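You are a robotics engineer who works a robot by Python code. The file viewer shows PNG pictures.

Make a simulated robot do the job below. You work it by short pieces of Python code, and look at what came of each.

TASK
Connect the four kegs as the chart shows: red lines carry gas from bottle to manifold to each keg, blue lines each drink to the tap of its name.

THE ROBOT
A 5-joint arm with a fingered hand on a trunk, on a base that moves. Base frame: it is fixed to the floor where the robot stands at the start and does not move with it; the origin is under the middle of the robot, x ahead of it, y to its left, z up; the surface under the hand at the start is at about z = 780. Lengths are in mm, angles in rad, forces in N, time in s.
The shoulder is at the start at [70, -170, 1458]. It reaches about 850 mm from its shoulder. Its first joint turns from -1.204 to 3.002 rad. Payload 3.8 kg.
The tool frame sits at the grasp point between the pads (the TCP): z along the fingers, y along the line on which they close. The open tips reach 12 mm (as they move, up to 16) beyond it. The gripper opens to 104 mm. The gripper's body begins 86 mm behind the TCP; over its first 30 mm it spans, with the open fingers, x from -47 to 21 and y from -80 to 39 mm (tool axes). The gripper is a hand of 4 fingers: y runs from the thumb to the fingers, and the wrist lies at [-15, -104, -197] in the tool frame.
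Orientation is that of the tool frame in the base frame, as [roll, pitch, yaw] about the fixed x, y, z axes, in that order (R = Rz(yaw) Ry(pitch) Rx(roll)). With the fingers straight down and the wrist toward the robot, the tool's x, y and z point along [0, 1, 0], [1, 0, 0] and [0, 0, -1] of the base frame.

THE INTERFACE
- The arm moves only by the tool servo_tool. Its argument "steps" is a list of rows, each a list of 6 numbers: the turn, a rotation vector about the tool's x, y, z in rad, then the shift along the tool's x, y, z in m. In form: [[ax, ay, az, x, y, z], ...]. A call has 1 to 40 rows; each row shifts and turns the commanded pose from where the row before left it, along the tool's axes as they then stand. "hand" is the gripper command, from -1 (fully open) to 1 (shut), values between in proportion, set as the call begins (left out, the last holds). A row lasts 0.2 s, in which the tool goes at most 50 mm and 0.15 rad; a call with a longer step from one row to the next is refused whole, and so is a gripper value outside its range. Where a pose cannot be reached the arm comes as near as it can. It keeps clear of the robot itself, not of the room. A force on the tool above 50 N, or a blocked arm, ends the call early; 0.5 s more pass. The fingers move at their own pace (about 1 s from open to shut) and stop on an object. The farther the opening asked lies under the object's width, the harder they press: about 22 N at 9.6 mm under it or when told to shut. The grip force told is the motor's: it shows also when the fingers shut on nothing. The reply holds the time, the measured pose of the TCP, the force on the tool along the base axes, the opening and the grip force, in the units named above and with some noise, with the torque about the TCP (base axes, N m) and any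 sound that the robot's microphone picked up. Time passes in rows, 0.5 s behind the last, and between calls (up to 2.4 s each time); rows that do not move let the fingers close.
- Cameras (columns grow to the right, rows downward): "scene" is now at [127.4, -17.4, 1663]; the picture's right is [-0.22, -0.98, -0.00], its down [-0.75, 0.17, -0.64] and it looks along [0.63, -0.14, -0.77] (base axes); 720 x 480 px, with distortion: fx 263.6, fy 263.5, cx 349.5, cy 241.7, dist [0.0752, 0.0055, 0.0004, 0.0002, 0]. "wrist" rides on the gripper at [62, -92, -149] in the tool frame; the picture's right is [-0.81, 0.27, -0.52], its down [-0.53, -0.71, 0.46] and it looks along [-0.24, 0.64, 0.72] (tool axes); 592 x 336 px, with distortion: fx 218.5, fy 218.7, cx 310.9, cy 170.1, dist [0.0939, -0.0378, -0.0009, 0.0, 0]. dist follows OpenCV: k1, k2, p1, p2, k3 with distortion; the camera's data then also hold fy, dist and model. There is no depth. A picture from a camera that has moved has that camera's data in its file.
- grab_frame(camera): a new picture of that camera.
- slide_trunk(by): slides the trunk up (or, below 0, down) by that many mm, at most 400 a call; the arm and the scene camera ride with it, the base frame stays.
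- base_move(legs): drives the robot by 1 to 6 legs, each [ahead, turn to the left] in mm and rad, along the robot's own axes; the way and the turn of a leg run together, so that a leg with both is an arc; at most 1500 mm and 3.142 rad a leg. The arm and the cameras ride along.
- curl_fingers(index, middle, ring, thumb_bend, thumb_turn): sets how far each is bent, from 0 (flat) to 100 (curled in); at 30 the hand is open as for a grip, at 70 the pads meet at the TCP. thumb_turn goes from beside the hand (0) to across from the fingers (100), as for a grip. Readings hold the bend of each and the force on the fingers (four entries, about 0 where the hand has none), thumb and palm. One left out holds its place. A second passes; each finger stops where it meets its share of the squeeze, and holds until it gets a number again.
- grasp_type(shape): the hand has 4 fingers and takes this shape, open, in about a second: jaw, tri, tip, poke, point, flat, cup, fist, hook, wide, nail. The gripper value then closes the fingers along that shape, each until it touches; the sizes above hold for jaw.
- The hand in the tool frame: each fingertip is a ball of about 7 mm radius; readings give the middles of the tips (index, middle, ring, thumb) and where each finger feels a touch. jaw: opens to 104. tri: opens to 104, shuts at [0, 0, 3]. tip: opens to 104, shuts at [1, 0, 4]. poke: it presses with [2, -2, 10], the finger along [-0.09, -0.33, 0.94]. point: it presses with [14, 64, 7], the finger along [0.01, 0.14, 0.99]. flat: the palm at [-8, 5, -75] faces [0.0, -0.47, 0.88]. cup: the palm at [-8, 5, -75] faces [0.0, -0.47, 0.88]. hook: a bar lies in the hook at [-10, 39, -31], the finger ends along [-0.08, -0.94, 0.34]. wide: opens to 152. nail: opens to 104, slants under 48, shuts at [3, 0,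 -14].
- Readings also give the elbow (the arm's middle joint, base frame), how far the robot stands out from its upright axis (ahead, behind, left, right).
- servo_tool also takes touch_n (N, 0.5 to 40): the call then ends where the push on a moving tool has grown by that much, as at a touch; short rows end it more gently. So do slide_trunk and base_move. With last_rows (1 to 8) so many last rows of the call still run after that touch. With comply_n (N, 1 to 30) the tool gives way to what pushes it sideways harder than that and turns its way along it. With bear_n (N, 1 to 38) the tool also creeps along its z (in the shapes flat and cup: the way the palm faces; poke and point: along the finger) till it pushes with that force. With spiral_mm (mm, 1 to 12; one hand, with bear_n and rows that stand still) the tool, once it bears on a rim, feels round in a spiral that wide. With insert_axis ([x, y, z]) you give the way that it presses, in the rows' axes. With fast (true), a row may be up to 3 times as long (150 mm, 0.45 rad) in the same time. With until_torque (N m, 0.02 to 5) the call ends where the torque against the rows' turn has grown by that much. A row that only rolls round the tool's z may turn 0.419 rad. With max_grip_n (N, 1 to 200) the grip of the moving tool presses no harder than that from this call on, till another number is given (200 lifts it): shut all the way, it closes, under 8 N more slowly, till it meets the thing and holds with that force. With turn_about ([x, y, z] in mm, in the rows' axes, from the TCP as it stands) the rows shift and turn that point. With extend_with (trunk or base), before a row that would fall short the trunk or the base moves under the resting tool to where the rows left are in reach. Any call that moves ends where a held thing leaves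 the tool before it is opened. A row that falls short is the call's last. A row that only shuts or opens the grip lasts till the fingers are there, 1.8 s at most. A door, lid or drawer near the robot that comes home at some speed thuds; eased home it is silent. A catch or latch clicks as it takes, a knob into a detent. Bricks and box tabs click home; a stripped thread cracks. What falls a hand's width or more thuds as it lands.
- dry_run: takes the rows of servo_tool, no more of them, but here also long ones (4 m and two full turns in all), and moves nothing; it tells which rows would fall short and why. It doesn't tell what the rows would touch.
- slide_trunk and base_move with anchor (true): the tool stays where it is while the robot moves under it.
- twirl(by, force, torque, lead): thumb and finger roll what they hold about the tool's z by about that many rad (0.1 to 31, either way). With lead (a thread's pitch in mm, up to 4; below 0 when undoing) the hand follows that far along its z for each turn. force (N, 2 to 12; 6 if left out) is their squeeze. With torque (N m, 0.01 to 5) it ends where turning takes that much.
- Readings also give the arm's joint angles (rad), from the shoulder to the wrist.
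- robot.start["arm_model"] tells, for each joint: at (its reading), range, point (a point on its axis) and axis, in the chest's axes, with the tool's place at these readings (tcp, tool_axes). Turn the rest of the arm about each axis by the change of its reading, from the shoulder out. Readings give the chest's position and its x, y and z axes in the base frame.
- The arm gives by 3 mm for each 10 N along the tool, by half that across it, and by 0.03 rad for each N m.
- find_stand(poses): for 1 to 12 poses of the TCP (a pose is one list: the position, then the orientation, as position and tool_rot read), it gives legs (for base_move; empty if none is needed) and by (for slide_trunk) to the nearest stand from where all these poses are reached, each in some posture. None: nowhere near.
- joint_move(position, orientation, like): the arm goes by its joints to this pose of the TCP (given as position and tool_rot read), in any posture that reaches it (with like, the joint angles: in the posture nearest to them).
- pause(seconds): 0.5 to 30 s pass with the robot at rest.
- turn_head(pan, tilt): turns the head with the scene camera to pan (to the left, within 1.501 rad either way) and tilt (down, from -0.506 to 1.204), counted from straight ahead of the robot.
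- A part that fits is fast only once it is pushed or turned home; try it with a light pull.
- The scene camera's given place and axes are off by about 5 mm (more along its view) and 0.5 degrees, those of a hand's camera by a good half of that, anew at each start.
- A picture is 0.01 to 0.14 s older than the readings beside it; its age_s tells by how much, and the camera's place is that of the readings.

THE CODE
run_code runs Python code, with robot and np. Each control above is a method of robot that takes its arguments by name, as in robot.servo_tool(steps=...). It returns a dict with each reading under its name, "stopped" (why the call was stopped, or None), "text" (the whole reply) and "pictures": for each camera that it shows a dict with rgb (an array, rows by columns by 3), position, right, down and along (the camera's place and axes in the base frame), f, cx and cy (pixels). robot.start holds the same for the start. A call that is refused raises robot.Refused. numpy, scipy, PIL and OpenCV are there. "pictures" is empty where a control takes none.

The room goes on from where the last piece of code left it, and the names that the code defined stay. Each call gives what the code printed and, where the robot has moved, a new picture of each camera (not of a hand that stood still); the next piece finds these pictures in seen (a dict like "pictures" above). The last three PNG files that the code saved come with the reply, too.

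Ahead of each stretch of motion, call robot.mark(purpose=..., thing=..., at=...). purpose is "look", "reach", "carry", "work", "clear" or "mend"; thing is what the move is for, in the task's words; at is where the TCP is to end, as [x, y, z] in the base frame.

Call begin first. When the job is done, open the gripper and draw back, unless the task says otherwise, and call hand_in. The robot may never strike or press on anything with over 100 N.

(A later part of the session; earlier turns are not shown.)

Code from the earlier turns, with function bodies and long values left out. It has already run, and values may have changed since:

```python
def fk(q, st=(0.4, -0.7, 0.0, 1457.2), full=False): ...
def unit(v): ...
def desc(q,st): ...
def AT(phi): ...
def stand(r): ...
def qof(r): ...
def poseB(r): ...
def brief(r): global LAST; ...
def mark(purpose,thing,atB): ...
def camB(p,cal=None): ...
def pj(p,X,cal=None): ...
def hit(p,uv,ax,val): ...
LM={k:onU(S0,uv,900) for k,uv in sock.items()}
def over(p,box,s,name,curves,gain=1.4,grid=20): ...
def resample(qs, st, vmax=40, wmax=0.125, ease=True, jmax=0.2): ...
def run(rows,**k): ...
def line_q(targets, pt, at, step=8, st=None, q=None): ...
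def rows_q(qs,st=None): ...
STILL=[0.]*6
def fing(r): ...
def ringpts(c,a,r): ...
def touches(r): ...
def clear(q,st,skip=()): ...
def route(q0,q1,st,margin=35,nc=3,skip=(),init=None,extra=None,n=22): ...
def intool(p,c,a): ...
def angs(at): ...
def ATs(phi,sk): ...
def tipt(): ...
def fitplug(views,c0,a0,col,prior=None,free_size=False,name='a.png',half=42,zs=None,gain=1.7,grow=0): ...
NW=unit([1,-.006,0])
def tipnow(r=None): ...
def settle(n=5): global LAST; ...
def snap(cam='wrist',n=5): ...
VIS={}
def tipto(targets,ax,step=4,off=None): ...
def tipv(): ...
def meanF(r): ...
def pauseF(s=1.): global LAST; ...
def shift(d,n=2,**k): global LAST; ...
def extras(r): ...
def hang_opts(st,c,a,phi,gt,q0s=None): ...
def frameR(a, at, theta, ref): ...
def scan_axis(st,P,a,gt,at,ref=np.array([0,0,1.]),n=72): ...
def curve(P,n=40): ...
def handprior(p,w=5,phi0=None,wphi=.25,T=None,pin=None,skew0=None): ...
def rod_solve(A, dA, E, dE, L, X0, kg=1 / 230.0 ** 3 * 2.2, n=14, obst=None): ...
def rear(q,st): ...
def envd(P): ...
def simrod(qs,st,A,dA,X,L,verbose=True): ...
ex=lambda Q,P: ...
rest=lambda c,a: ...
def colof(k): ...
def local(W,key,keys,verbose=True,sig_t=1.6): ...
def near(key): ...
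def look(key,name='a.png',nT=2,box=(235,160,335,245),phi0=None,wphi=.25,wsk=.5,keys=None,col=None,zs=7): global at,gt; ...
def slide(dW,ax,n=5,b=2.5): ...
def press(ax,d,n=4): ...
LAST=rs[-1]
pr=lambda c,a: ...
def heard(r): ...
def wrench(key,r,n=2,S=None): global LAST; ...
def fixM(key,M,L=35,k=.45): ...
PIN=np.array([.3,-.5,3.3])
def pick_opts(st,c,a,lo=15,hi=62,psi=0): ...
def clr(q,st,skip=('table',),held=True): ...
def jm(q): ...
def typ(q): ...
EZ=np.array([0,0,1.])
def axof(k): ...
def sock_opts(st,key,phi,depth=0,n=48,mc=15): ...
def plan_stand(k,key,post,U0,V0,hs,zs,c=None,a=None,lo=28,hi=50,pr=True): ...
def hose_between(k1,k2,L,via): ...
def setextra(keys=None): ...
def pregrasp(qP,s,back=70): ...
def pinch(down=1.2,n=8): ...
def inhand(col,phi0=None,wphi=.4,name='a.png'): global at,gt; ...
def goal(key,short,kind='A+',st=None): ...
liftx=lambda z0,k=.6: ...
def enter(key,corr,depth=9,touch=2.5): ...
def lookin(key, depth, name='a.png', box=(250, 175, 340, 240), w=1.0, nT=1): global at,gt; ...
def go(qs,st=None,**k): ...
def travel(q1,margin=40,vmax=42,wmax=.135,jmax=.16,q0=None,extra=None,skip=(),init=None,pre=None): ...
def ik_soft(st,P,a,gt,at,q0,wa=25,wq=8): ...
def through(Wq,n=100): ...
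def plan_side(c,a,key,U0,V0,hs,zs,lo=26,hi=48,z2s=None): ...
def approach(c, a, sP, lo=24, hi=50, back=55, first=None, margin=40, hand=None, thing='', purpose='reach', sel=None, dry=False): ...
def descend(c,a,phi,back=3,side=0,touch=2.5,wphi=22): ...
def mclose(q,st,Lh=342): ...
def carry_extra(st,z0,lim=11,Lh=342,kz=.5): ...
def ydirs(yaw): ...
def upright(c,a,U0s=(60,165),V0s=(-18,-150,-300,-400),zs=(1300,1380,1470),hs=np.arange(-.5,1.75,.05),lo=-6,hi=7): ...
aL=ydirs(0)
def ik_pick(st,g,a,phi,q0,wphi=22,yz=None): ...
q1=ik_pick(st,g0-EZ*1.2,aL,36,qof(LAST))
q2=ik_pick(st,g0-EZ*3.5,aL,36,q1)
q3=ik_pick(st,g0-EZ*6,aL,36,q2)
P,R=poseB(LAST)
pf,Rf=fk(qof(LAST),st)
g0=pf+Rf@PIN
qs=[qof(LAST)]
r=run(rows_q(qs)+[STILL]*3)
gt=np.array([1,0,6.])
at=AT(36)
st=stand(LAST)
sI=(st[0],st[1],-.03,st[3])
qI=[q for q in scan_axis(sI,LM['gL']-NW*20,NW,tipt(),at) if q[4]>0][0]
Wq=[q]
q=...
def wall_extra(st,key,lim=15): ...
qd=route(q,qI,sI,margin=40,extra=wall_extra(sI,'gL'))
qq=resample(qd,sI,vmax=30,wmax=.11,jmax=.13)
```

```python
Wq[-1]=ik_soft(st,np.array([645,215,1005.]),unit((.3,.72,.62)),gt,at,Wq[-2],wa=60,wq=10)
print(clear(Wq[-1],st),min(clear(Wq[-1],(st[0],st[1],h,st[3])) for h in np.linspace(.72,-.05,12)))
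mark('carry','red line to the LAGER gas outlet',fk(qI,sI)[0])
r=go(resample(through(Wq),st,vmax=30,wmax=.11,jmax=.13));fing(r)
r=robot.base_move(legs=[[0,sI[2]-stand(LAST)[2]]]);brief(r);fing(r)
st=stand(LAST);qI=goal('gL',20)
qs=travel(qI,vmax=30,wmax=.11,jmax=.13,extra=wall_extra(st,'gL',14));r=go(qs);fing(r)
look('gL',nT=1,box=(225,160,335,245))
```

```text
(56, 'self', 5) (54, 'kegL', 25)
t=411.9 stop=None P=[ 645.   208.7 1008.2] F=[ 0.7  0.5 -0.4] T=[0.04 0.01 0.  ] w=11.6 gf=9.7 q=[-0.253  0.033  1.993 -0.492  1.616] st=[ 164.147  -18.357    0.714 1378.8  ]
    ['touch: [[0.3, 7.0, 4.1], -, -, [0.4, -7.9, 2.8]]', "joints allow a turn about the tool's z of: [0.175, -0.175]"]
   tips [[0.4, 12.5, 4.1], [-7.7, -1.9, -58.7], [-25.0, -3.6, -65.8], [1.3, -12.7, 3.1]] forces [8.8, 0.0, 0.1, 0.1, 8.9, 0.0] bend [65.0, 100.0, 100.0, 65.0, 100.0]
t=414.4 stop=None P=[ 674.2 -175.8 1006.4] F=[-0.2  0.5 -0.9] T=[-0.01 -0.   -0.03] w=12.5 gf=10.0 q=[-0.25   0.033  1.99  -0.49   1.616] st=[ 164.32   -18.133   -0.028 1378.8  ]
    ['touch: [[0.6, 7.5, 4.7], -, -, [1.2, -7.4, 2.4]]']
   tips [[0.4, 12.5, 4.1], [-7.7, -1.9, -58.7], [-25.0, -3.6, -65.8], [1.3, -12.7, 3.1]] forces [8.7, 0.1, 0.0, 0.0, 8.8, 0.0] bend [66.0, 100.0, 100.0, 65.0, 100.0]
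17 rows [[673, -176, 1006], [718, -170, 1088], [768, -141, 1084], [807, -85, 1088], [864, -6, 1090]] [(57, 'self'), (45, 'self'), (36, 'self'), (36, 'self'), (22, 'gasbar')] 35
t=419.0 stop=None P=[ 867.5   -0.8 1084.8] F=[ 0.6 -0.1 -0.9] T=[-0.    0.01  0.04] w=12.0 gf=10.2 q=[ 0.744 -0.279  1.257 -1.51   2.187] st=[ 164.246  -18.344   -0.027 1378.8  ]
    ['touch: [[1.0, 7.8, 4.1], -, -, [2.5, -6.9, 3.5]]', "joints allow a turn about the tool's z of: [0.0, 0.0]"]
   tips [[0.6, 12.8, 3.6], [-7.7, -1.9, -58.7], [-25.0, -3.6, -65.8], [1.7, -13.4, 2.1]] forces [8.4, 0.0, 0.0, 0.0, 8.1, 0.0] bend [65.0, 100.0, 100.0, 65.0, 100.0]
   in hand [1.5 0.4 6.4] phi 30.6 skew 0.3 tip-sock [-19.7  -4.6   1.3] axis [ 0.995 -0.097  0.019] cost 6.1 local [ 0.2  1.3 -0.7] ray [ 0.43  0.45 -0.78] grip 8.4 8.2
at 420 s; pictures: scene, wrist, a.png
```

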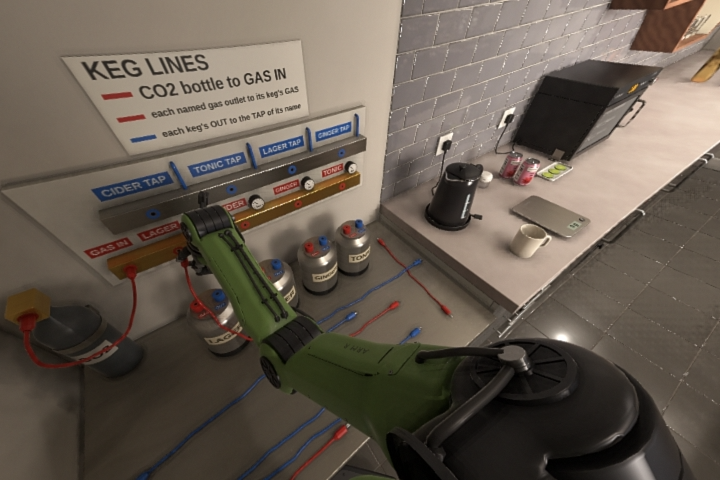

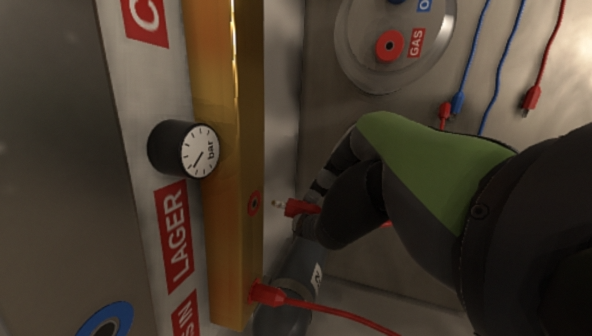

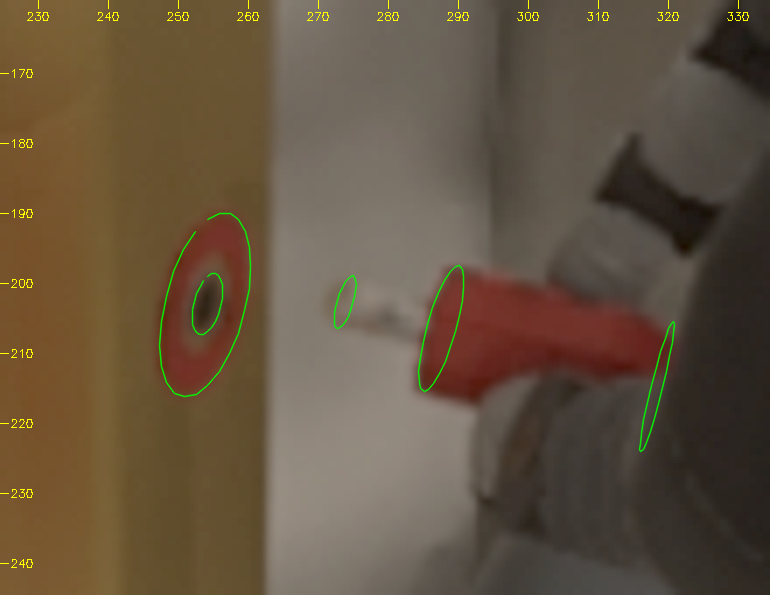

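```python
def lineup(key,short=4,bias=.8,**k):
    ax=axof(key);rd=unit(VIS['ray']-ax*(VIS['ray']@ax));VIS['rd']=rd
    qs=tipto([LM[key]-ax*short+rd*bias],ax,5);mark('work',k.pop('thing'),fk(qs[-1],stand(LAST))[0])
    r=run(rows_q(qs));look(key,nT=1,box=(250,175,330,235),zs=10,phi0=np.degrees(np.arctan2(at[2],at[0])),**k)
    d=VIS['tip']-VIS['S'];rd=unit(VIS['ray']-ax*(VIS['ray']@ax));VIS['rd']=rd;VIS['lat']=np.cross(ax,rd);print('   along ray',round(d@rd,1),'across',round(d@VIS['lat'],1))
lineup('gL',thing='red line into the LAGER gas outlet')
```

```text
t=421.6 stop=None P=[ 884.3    1.  1085. ] F=[ 0.6 -0.4 -0.5] T=[-0.01 -0.    0.04] w=12.3 gf=9.9 q=[ 0.848 -0.265  1.084 -1.491  2.108] st=[ 164.457  -18.418   -0.027 1378.8  ]
    ['touch: [[0.0, 7.6, 4.1], -, -, [0.8, -7.1, 3.3]]', "joints allow a turn about the tool's z of: [0.0, 0.0]"]
   in hand [0.7 0.1 6.7] phi 29.9 skew 0.8 tip-sock [-4.   0.2 -0.9] axis [ 1.    -0.029 -0.002] cost 3.3 local [0.6 1.  0.5] ray [ 0.31  0.42 -0.85] grip 9.3 9.0
   along ray 0.9 across -0.2
at 423 s; pictures: scene, wrist, a.png
```

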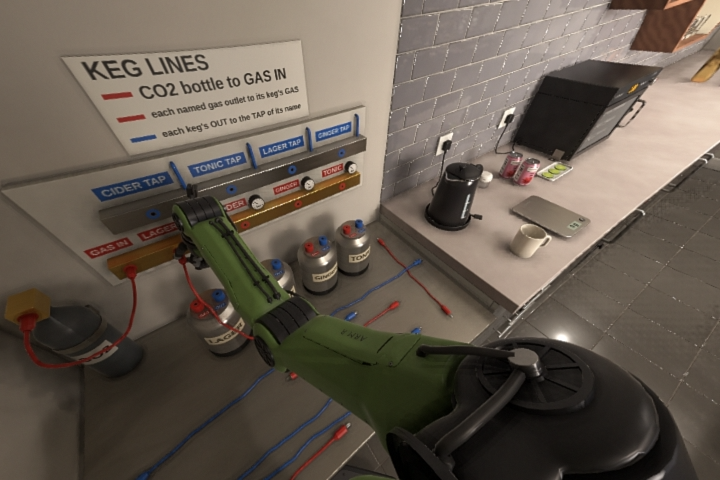

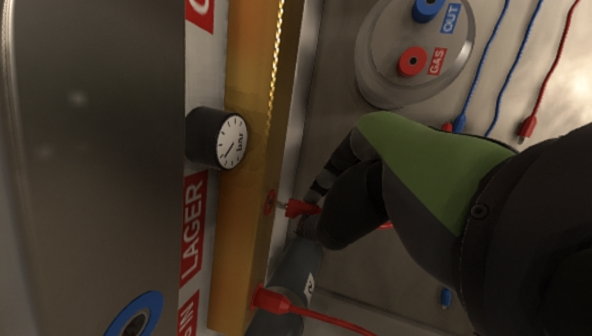

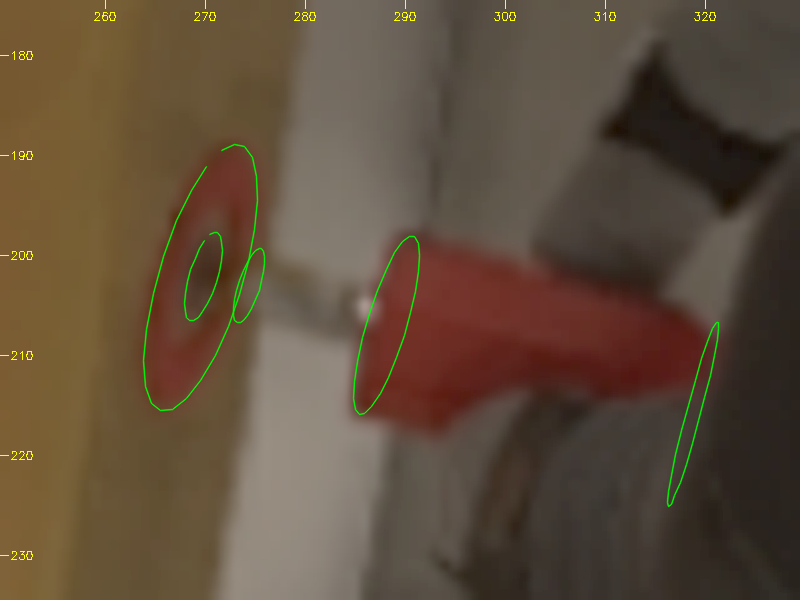

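```python
r=enter('gL',[0,0,0]);print(pauseF(.5));fing(LAST)
W=snap(n=3);over(W,(250,175,330,235),10,'a.png',[],1.9,10);
```

```text
t=427.1 stop=stopped in row 6: the force on the tool changed by as much as was asked; the commanded pose now lies on the row's line, as far along as the tool got P=[ 888.3    1.3 1086.1] F=[-1.7  1.1  0.1] T=[ 0.02 -0.01  0.  ] w=12.2 gf=13.9 q=[ 0.864 -0.264  1.052 -1.473  2.114] st=[ 163.738  -18.309   -0.027 1378.8  ]
    ['touch: [[-0.8, 7.6, 3.8], -, -, [1.4, -8.0, 2.8]]', "joints allow a turn about the tool's z of: [0.0, 0.0]", "stopped in row 6: the force on the tool changed by as much as was asked; the commanded pose now lies on the row's line, as far along as the tool got"]
   went [4.3 0.4 1.4] depth 0.3
[-2.019 -0.056 -0.21 ]
   tips [[0.9, 12.2, 3.7], [-7.7, -1.9, -58.7], [-25.0, -3.6, -65.8], [1.2, -12.6, 3.2]] forces [8.7, 0.0, 0.0, 0.0, 8.8, 0.0] bend [65.0, 100.0, 100.0, 65.0, 100.0]
at 428 s; pictures: scene, wrist, a.png
```

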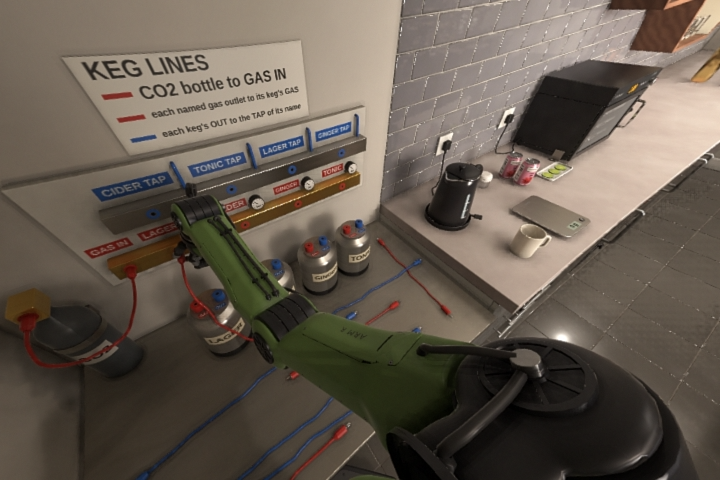

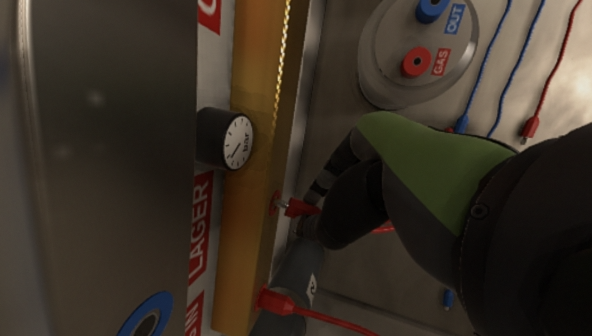

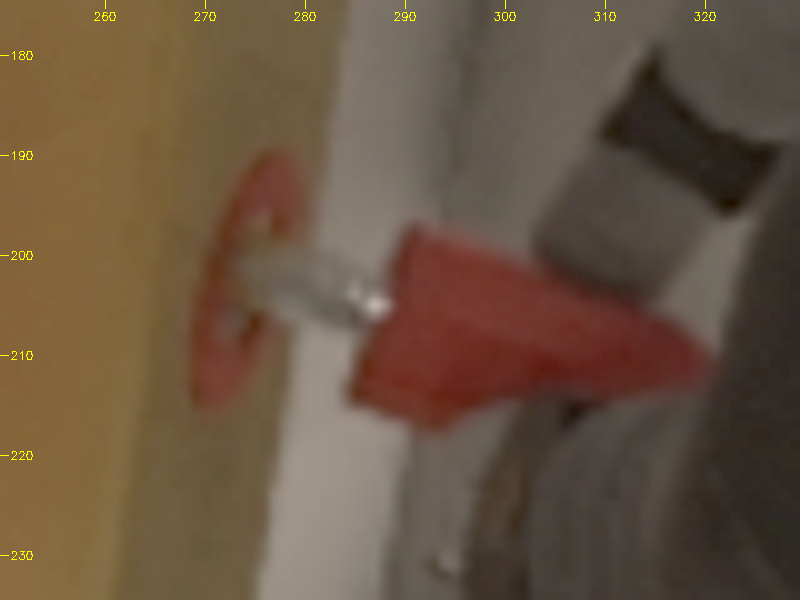

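```python
look('gL',nT=1,box=(260,185,325,225),zs=14)
W=VIS['W'];S=VIS['S'];print('pin end on face',(hit(W,(272.8,201.3),0,S[0])-S).round(1),pj(W,S))
for ph in (18,22,26,30):
    P,R=W['pose'];c,a=fitplug([W],P+R@gt,R@ATs(ph,0),'r',handprior(W,T=VIS['T'],phi0=ph,wphi=5),half=32,name=None,grow=-3);g,t=intool(W,c,a);print(ph,g.round(1),angs(t),round(fitplug.cost,2),(c+a*27-S).round(1))
```

```text
in hand [ 0.8 -0.2  6.1] phi 22.8 skew 3.3 tip-sock [-0.6 -3.8  1.6] axis [ 0.987 -0.155  0.033] cost 4.4 local [ 0.   0.5 -0. ] ray [ 0.29  0.42 -0.86] grip 12.4 12.7
pin end on face [ 0.  -3.6  5. ] [274.47  203.008]
18 [ 1.3 -0.2  6.2] phi 18.0 skew -0.2 3.91 [-0.4 -4.9  4.4]
22 [ 0.9 -0.2  6.1] phi 22.0 skew 1.9 4.2 [-0.5 -3.8  2.4]
26 [ 0.6 -0.1  6. ] phi 26.0 skew 4.1 4.59 [-0.6 -2.8  0.4]
30 [ 0.3 -0.1  5.9] phi 30.0 skew 6.4 5.05 [-0.9 -1.8 -1.6]
at 429 s; pictures: scene, wrist, a.png
```

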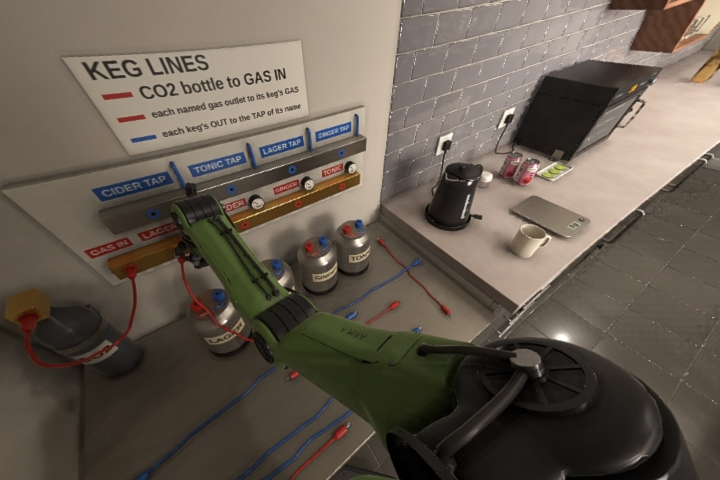

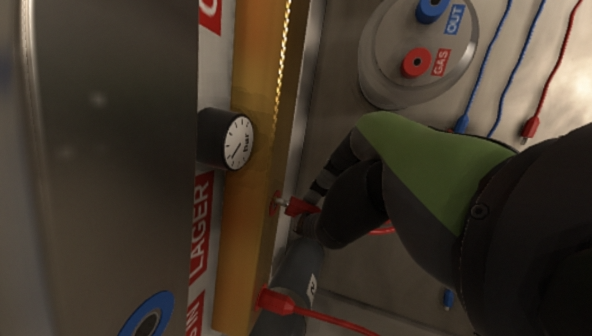

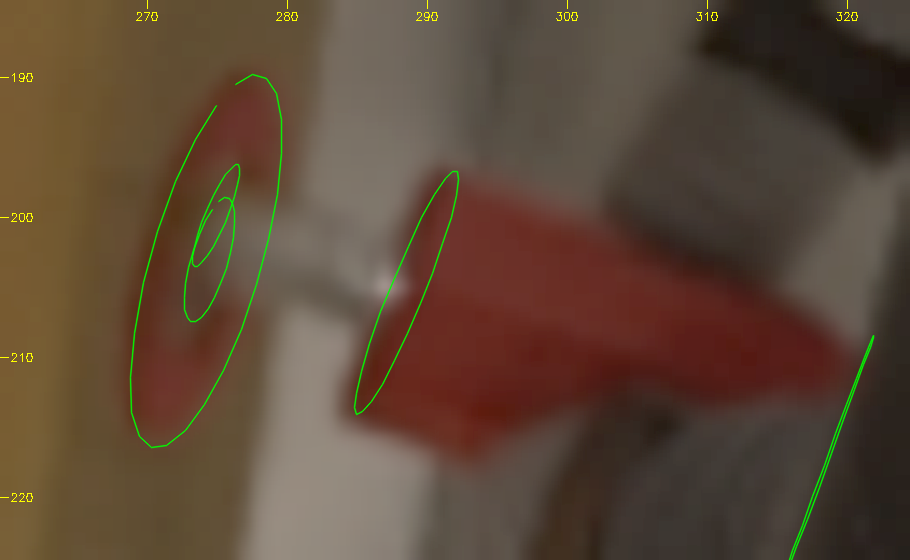

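```python
gt=np.array([1.,-.2,6.1]);at=ATs(20.5,1.1);st=stand(LAST)
t,aa=tipnow();tgt=t+np.array([0,3.9,-3.2])
qs=line_q([(t-NW*4.2,aa),(tgt-NW*4.2,unit(NW*.8+aa*.2))],tipt(),at,3);print(len(qs),qs[-1],clr(qs[-1],st),clr(line_q([(tgt+NW*6,unit(NW*.8+aa*.2))],tipt(),at,10,q=qs[-1])[-1],st))
r=run(rows_q(qs));look('gL',nT=1,box=(260,185,325,225),zs=14,phi0=20.5)
d=VIS['tip']-VIS['S'];rd=unit(VIS['ray']-NW*(VIS['ray']@NW));print('along',d@rd,'across',d@np.cross(NW,rd))
```

```text
6 [ 0.959 -0.253  0.915 -1.536  2.   ] (29, 'tapbar', 23) (21, 'tubes', 23)
t=433.4 stop=None P=[ 885.1    1.8 1084.1] F=[ 0.1 -0.3 -1.2] T=[-0.05 -0.04  0.01] w=9.9 gf=9.4 q=[ 0.96  -0.255  0.911 -1.532  1.995] st=[ 163.588  -17.925   -0.028 1380.7  ]
    ['touch: [[0.1, 7.8, 3.3], -, -, [1.9, -8.4, 3.0]]', "joints allow a turn about the tool's z of: [0.0, 0.0]"]
   in hand [1.6 0.2 5.8] phi 11.8 skew 1.2 tip-sock [-3.9 -2.8  2.1] axis [ 0.982 -0.151  0.115] cost 5.0 local [0.  1.4 0.6] ray [ 0.2   0.36 -0.91] grip 9.1 9.1
along -2.9963886258092067 across -1.9094649100507914
at 434 s; pictures: scene, wrist, a.png
```

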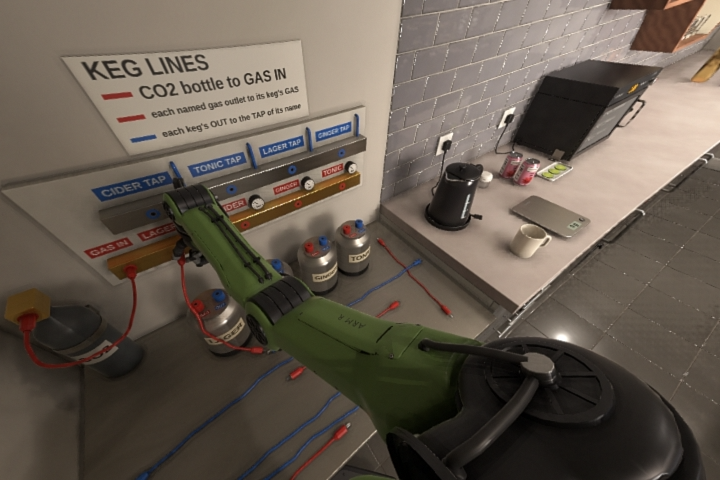

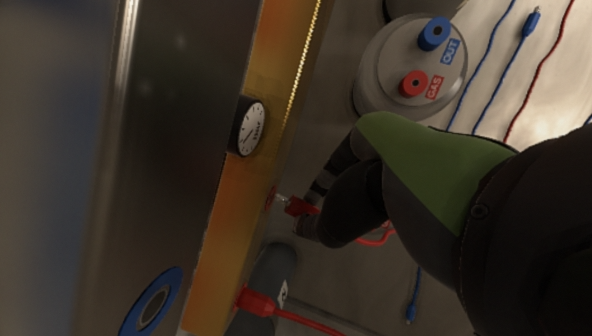

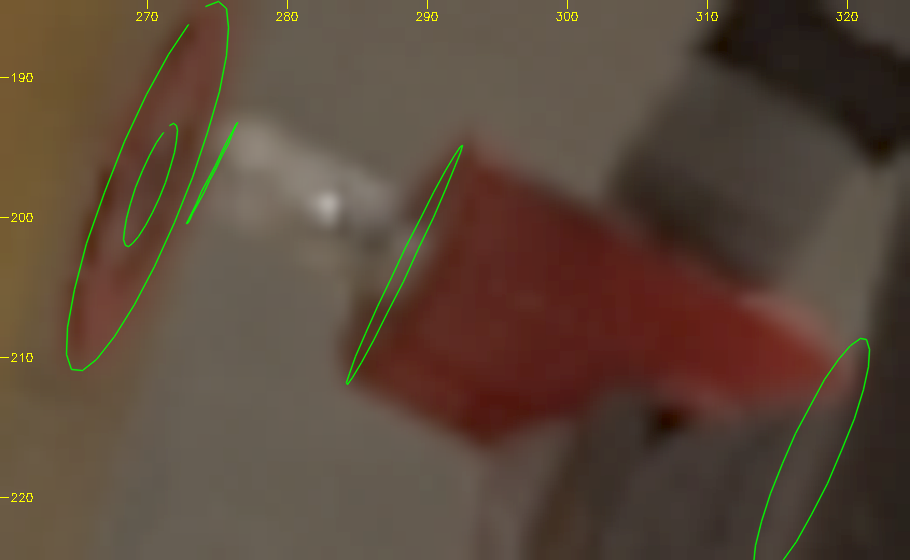

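```python
t,aa=tipnow();d=VIS['tip']-VIS['S'];corr=-(d-NW*(d@NW))+rd*.6
qs=line_q([(t+corr,aa)],tipt(),at,2.5);r=run(rows_q(qs))
look('gL',nT=0,box=(260,185,325,225),zs=14,phi0=12,name='b.png');d=VIS['tip']-VIS['S'];print('along',d@rd,'across',d@np.cross(NW,rd))
corr=-(d-NW*(d@NW))+rd*.6
if np.linalg.norm(corr)<2.2:
    r=enter('gL',corr*.7);print(pauseF(.5));fing(LAST)
    W=snap(n=3);over(W,(250,175,330,235),10,'a.png',[],1.9,10)
```

```text
t=434.8 stop=None P=[ 885.3    3.7 1080.5] F=[ 0.6 -0.4 -0.3] T=[-0.01 -0.01  0.02] w=9.8 gf=9.6 q=[ 0.96  -0.257  0.901 -1.522  1.997] st=[ 163.588  -17.925   -0.027 1380.7  ]
    ['touch: [[0.5, 7.8, 4.5], -, -, [0.7, -7.8, 2.8]]', "joints allow a turn about the tool's z of: [0.0, 0.0]"]
   in hand [ 1.8 -0.1  5.7] phi 9.7 skew 0.5 tip-sock [-3.8 -0.7  0.1] axis [ 0.974 -0.171  0.147] cost 4.3 local [ 1.   1.7 -0. ] ray [ 0.2   0.35 -0.91] grip 9.1 9.0
along -0.3861471294761535 across -0.6503455313778854
t=436.8 stop=stopped in row 7: the force on the tool changed by as much as was asked; the commanded pose now lies on the row's line, as far along as the tool got P=[ 889.7    6.4 1079.8] F=[-2.2 -0.1 -0.7] T=[-0.01 -0.02 -0.02] w=9.9 gf=14.1 q=[ 0.986 -0.258  0.845 -1.492  2.002] st=[ 163.079  -17.889   -0.027 1380.7  ]
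    ['touch: [[2.2, 8.4, 4.3], -, -, [2.2, -7.1, 2.5]]', "joints allow a turn about the tool's z of: [0.0, 0.0]", "stopped in row 7: the force on the tool changed by as much as was asked; the commanded pose now lies on the row's line, as far along as the tool got"]
   went [ 4.4  2.7 -0.7] depth 0.5
[-1.725  0.485 -0.3  ]
   tips [[0.9, 13.2, 3.8], [-7.7, -1.9, -58.7], [-25.0, -3.6, -65.8], [1.1, -13.2, 2.7]] forces [9.2, 0.1, 0.1, 0.0, 9.4, 0.0] bend [66.0, 100.0, 100.0, 66.0, 100.0]
at 437 s; pictures: scene, wrist, b.png, a.png
```

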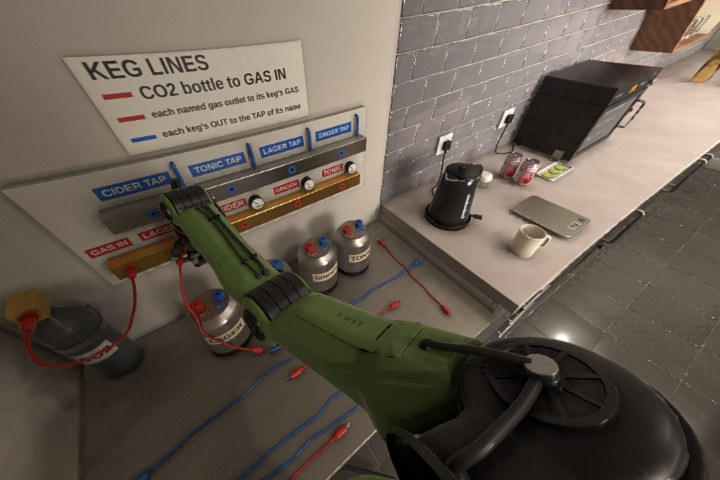

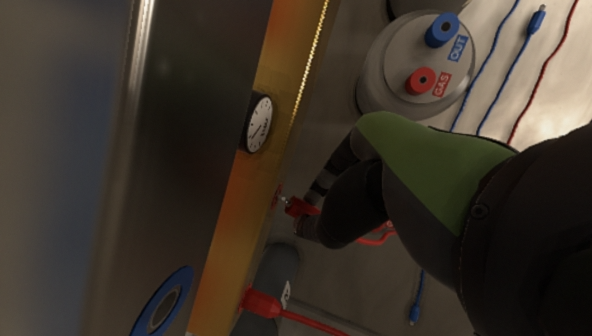

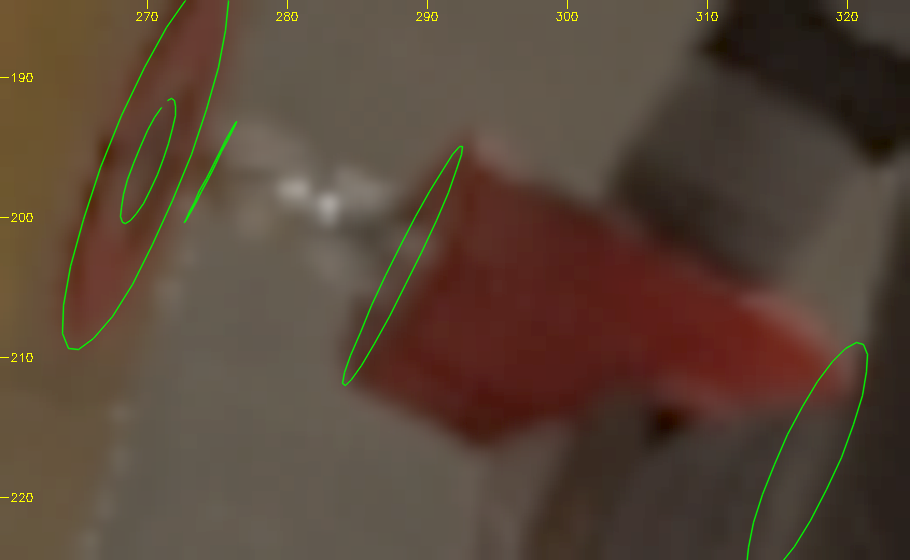

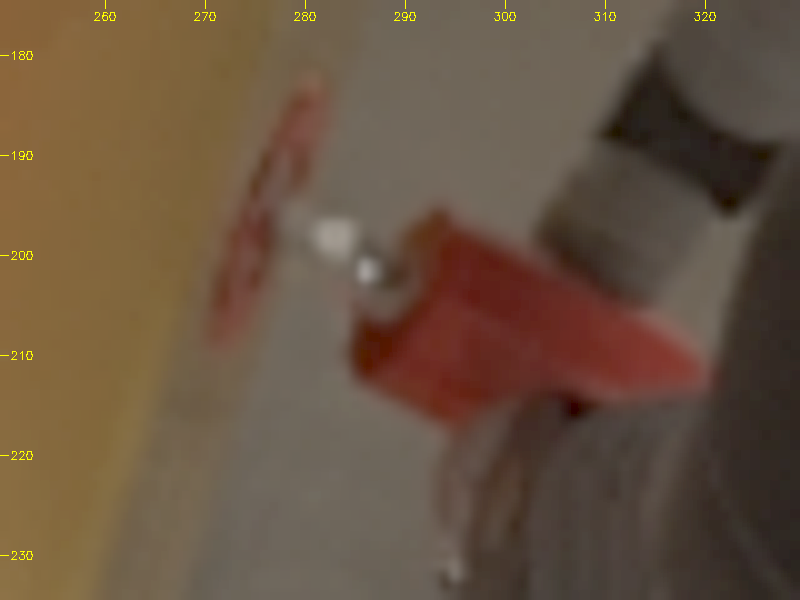

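```python
W=snap(n=6);S=local(W,'gL',near('gL'));P,R=W['pose'];T=touches(LAST)
for ph in (-6,-2,2,6,10):
    c,a=fitplug([W],P+R@gt,R@ATs(ph,0),'r',handprior(W,T=T,phi0=ph,wphi=5),half=32,name=None,grow=-3);g,t=intool(W,c,a);print(ph,g.round(1),angs(t),round(fitplug.cost,2),(c+a*27-S).round(1),a.round(2))
over(W,(262,180,310,222),20,'a.png',[ringpts(S,NW,12)],1.9,5)
Sc=snap('scene');over(Sc,(150,220,300,380),6,'b.png',[],1.7,20);
```

```text
local [-0.4  1.3 -0.1] {'tC': ([1.5, 4.0], np.float64(0.85)), 'kCg': ([-0.7, 1.3], 0.96)}
-6 [ 1.8 -0.2  5.6] phi -6.0 skew -8.0 4.31 [-1.1 -2.1  7.1] [ 0.87 -0.27  0.42]
-2 [ 1.6 -0.1  5.5] phi -2.0 skew -6.4 4.3 [-0.4 -1.3  5.4] [ 0.9  -0.24  0.36]
2 [ 1.5 -0.1  5.5] phi 2.0 skew -4.6 4.71 [ 0.3 -0.5  3.7] [ 0.93 -0.21  0.3 ]
6 [ 1.6 -0.1  5.5] phi 6.0 skew -2.5 5.37 [1.1 0.2 1.9] [ 0.96 -0.18  0.23]
10 [ 1.7 -0.1  5.6] phi 10.0 skew -0.2 6.11 [ 1.7  0.9 -0.2] [ 0.98 -0.16  0.15]
at 437 s; pictures: a.png, b.png
```

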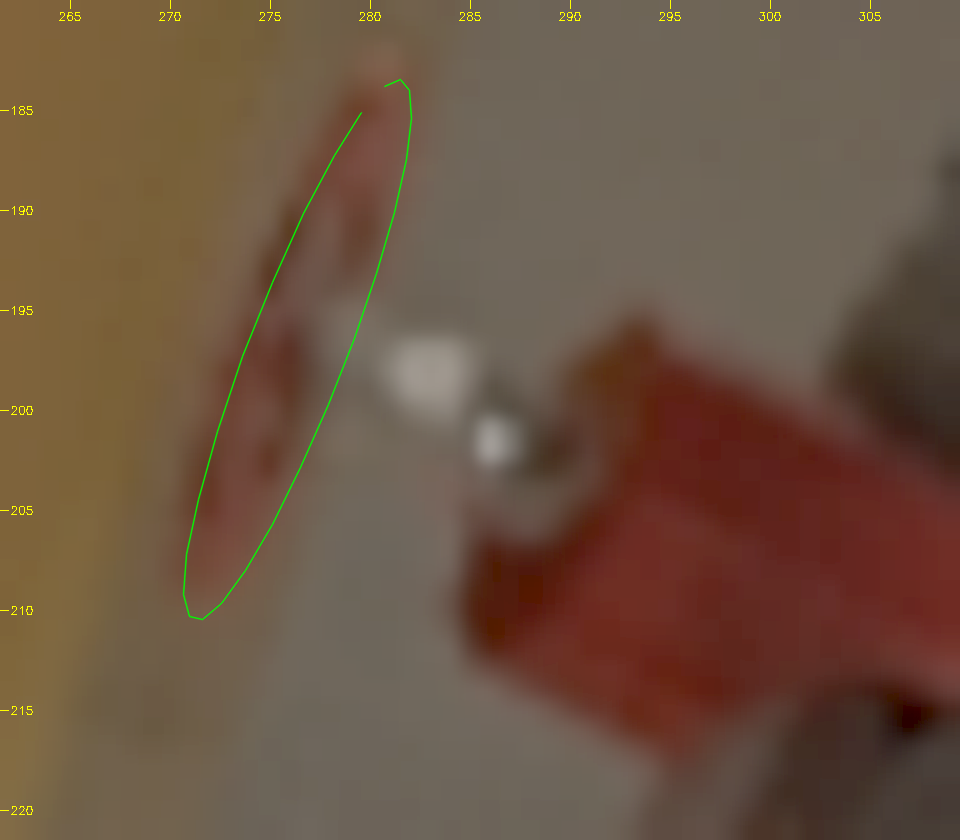

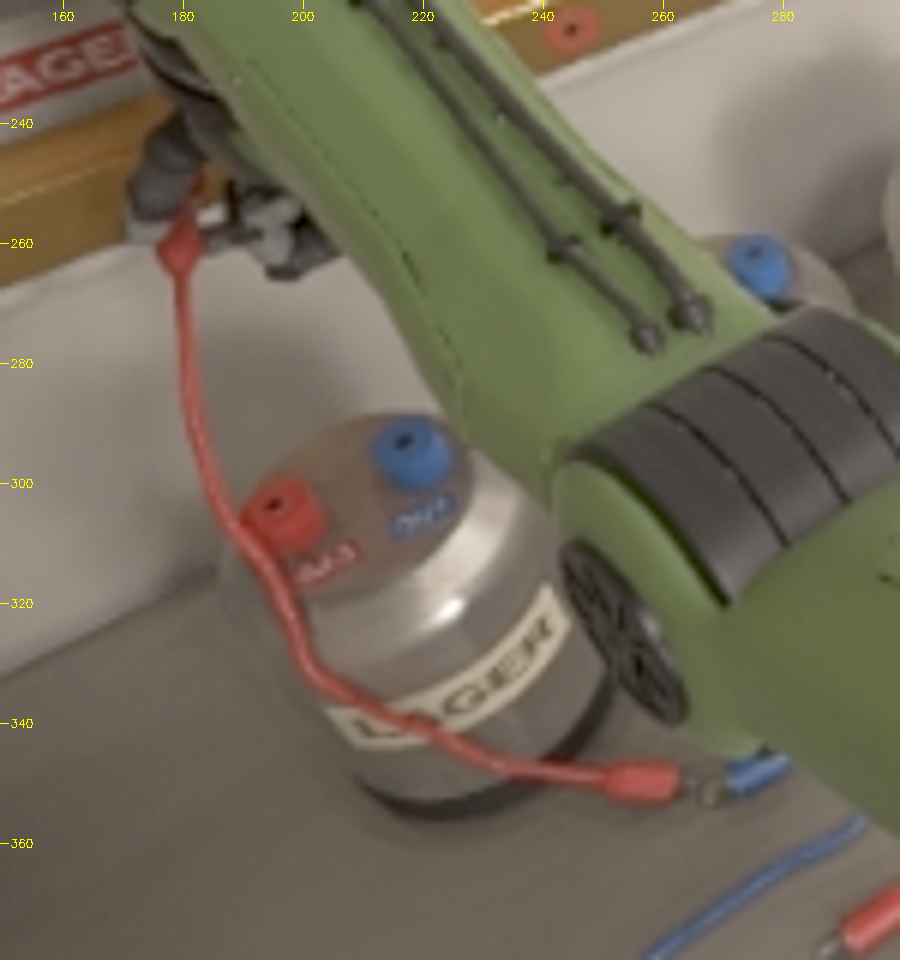

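```python
def scanphi(key,phs,name='a.png',box=(262,180,322,225),n=5,zs=15):
    global gt,at
    T=settle(1)[0];W=snap(n=n);S=local(W,key,near(key),verbose=False);P,R=W['pose'];out=[]
    for ph in phs:
        c,a=fitplug([W],P+R@gt,R@ATs(ph,-3),colof(key),handprior(W,T=T,phi0=ph,wphi=5),half=32,name=None,grow=-3);g,t=intool(W,c,a);out.append((fitplug.cost,c,a));print('  ',g.round(1),angs(t),round(fitplug.cost,2),(c+a*27-S).round(1),a.round(2))
    _,c,a=min(out,key=lambda o:o[0]);VIS.update(W=W,S=S,T=T,fits=out,ray=unit(S-camB(W)[0]))
    over(W,box,zs,name,[ringpts(S,axof(key),12)],1.9,5);return out
gt=np.array([1.7,-.1,5.5]);at=ATs(-3,-6.8)
t,aa=tipnow();qs=line_q([(t-NW*4,aa),(t-NW*4+np.array([0,1.8,-6.3]),aa)],tipt(),at,3);r=run(rows_q(qs))
scanphi('gL',(-12,-8,-4,0,4));
```

```text
t=438.7 stop=None P=[ 885.8    9.  1074.3] F=[ 0.8 -0.8 -0.2] T=[-0.01 -0.01 -0.01] w=12.5 gf=10.5 q=[ 0.963 -0.26   0.866 -1.492  1.998] st=[ 164.755  -18.38    -0.028 1380.7  ]
    ['touch: [[0.5, 7.5, 3.6], -, -, [3.1, -8.3, 2.6]]', "joints allow a turn about the tool's z of: [0.0, 0.0]"]
   [ 2.5 -0.3  5.3] phi -12.0 skew -4.0 6.14 [-5.9 -3.5  0.1] [ 0.82 -0.39  0.42]
   [ 2.2 -0.3  5.2] phi -8.0 skew -2.2 5.18 [-5.1 -2.8 -1.6] [ 0.86 -0.36  0.36]
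   [ 2.  -0.3  5.1] phi -4.0 skew -0.5 4.64 [-4.4 -2.1 -3.2] [ 0.89 -0.33  0.3 ]
   [ 1.8 -0.3  5.1] phi -0.0 skew 1.4 4.51 [-3.9 -1.3 -5. ] [ 0.92 -0.3   0.23]
   [ 1.7 -0.3  5. ] phi 4.0 skew 3.6 4.69 [-3.3 -0.5 -6.9] [ 0.95 -0.28  0.16]
at 440 s; pictures: scene, wrist, a.png
```

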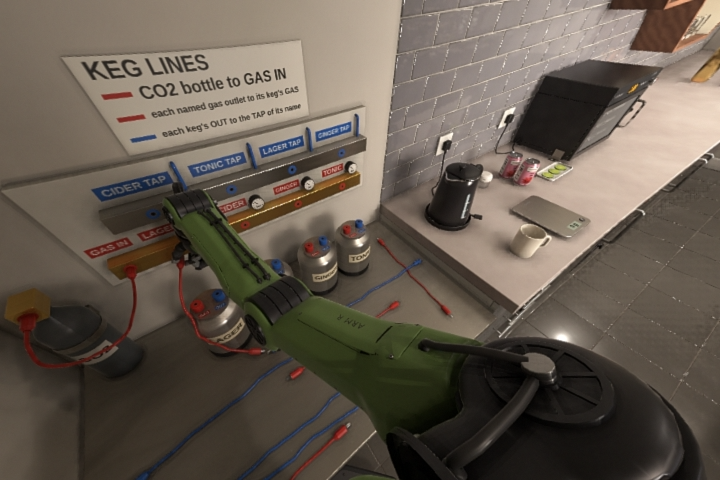

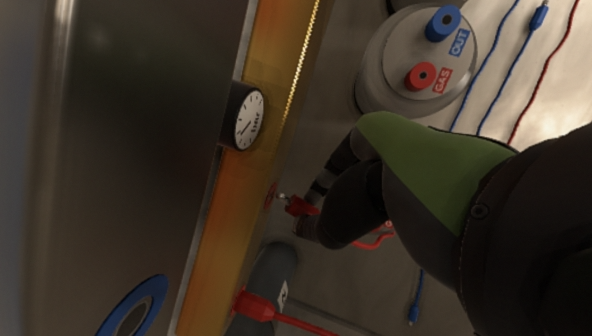

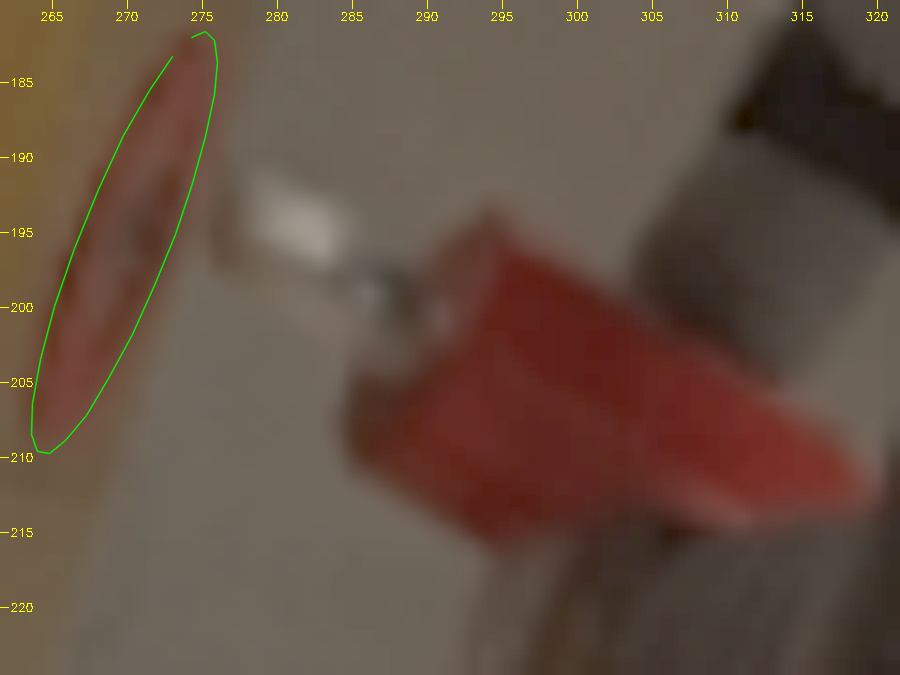

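```python
gt=np.array([2.,-.3,5.1]);at=ATs(-4,-.5)
t,aa=tipnow();c1=np.array([1.,2.6,2.7]);qs=line_q([(t+c1,aa),(t+c1+NW*3.5,aa),(t+c1+NW*3.5+np.array([5,-.8,.8]),aa)],tipt(),at,1.5)
r=run(rows_q(qs),touch_n=2.2);print((tipnow()[0]-t).round(1),pauseF(.5));fing(LAST)
scanphi('gL',(-12,-8,-4,0));
```

```text
t=443.0 stop=stopped in row 10: the force on the tool changed by as much as was asked; the commanded pose now lies on the row's line, as far along as the tool got P=[ 892.2    8.3 1078.2] F=[-1.5  1.1 -0.8] T=[0.02 0.   0.02] w=12.1 gf=13.1 q=[ 1.    -0.258  0.806 -1.468  2.005] st=[ 164.172  -18.556   -0.028 1381.4  ]
    ['touch: [[1.0, 9.7, 4.2], -, -, [0.7, -8.1, 2.4]]', "joints allow a turn about the tool's z of: [0.0, 0.0]", "stopped in row 10: the force on the tool changed by as much as was asked; the commanded pose now lies on the row's line, as far along as the tool got"]
[ 6.2 -0.7  4.1] [-2.267 -0.642 -0.28 ]
   tips [[0.9, 13.3, 4.3], [-7.7, -1.9, -58.7], [-25.0, -3.6, -65.8], [0.6, -12.4, 1.9]] forces [13.7, 0.0, 0.0, 0.1, 13.5, 0.1] bend [65.0, 100.0, 100.0, 65.0, 100.0]
   [2.4 0.5 4.5] phi -12.0 skew -8.0 7.33 [-0.2 -2.3  6.4] [ 0.81 -0.34  0.47]
   [2.1 0.5 4.6] phi -8.0 skew -5.6 5.85 [ 0.7 -1.7  4.5] [ 0.86 -0.32  0.41]
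   [1.9 0.5 4.6] phi -4.0 skew -3.2 4.75 [ 1.4 -1.   2.5] [ 0.89 -0.3   0.34]
   [1.7 0.5 4.6] phi 0.0 skew -1.0 4.13 [ 2.1 -0.3  0.6] [ 0.92 -0.28  0.27]
at 444 s; pictures: scene, wrist, a.png
```

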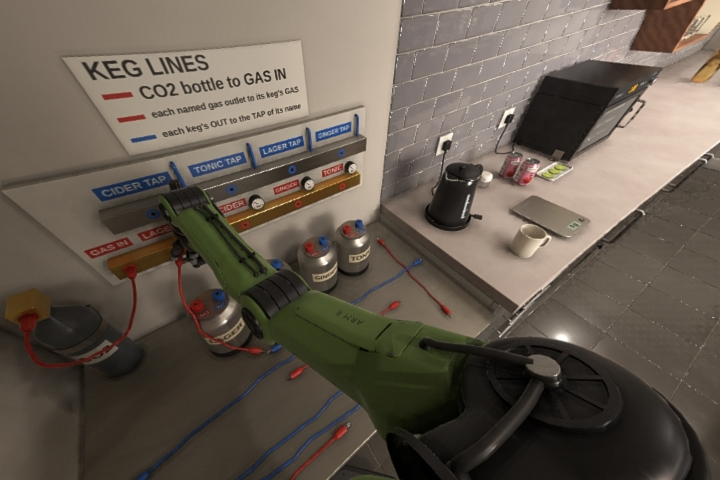

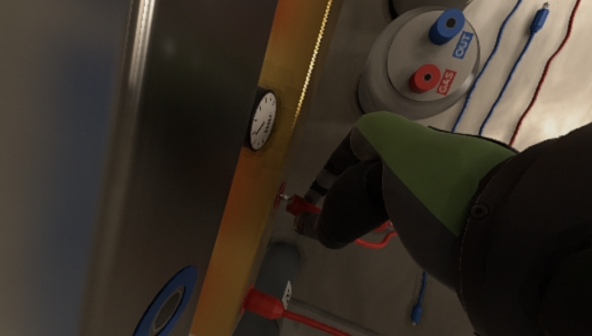

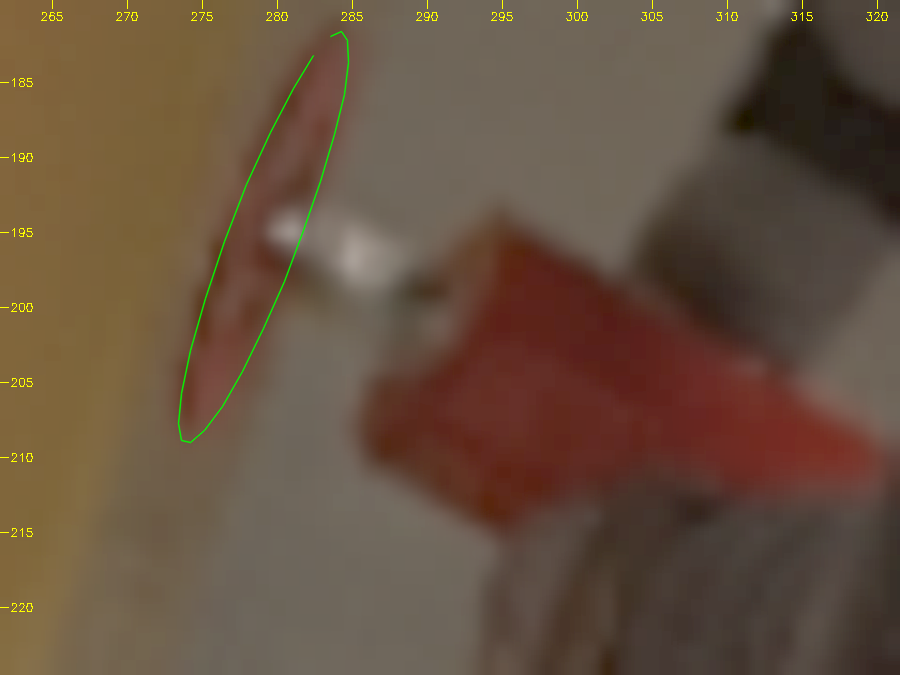

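```python
t0=tipnow()[0]
r=shift(np.array([-.8,-4.,4.]),4);print(meanF(r),(tipnow()[0]-t0).round(1));fing(r)
W=snap(n=3);over(W,(262,180,322,225),15,'a.png',[],1.9,5);
```

```text
[-3.229  1.523 -2.86 ] [-2.  -3.1  2.9]
   tips [[0.9, 13.3, 4.3], [-7.7, -1.9, -58.7], [-25.0, -3.6, -65.8], [1.2, -10.8, 2.2]] forces [20.2, 0.0, 0.0, 0.0, 18.9, 0.0] bend [65.0, 100.0, 100.0, 66.0, 100.0]
at 446 s; pictures: scene, wrist, a.png
```

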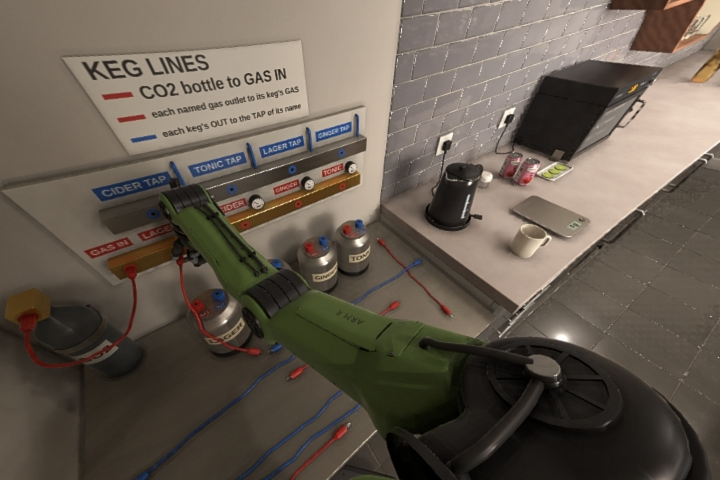

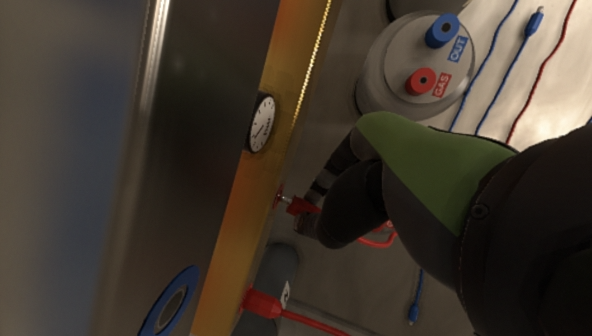

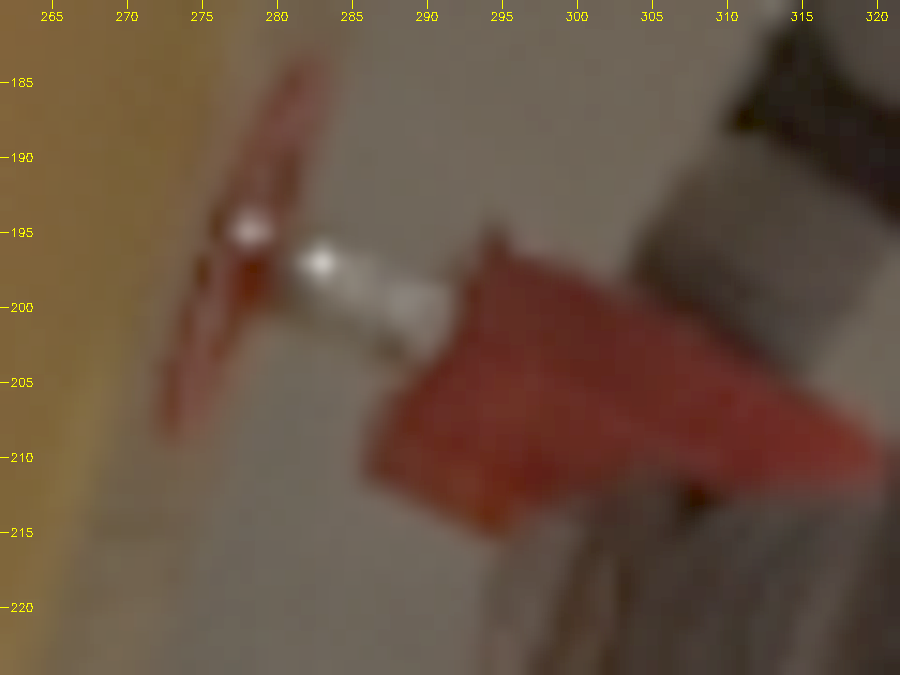

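```python
r=shift(np.array([.4,-3.6,3.8]),4);F=meanF(r);print(F,(tipnow()[0]-t0).round(1));fing(r)
W=snap(n=3);over(W,(262,180,322,225),15,'b.png',[],1.9,5)
side=F-NW*(F@NW)+EZ*.3;r=shift(side*.5+NW*1.5,3);F=meanF(r);print(F,(tipnow()[0]-t0).round(1));fing(r)
W=snap(n=3);over(W,(262,180,322,225),15,'a.png',[],1.9,5);
```

```text
[-2.804  2.223 -3.03 ] [-1.9 -5.8  4.6]
   tips [[0.9, 13.3, 4.3], [-7.7, -1.9, -58.7], [-25.0, -3.6, -65.8], [1.2, -10.8, 2.2]] forces [20.2, 0.0, 0.0, 0.0, 18.7, 0.0] bend [65.0, 100.0, 100.0, 66.0, 100.0]
[-4.618  1.588 -2.9  ] [ 0.5 -4.4  4.4]
   tips [[0.9, 13.3, 4.3], [-7.7, -1.9, -58.7], [-25.0, -3.6, -65.8], [1.2, -10.8, 2.2]] forces [20.3, 0.0, 0.0, 0.0, 18.8, 0.0] bend [65.0, 100.0, 100.0, 66.0, 100.0]
at 448 s; pictures: scene, wrist, b.png, a.png
```

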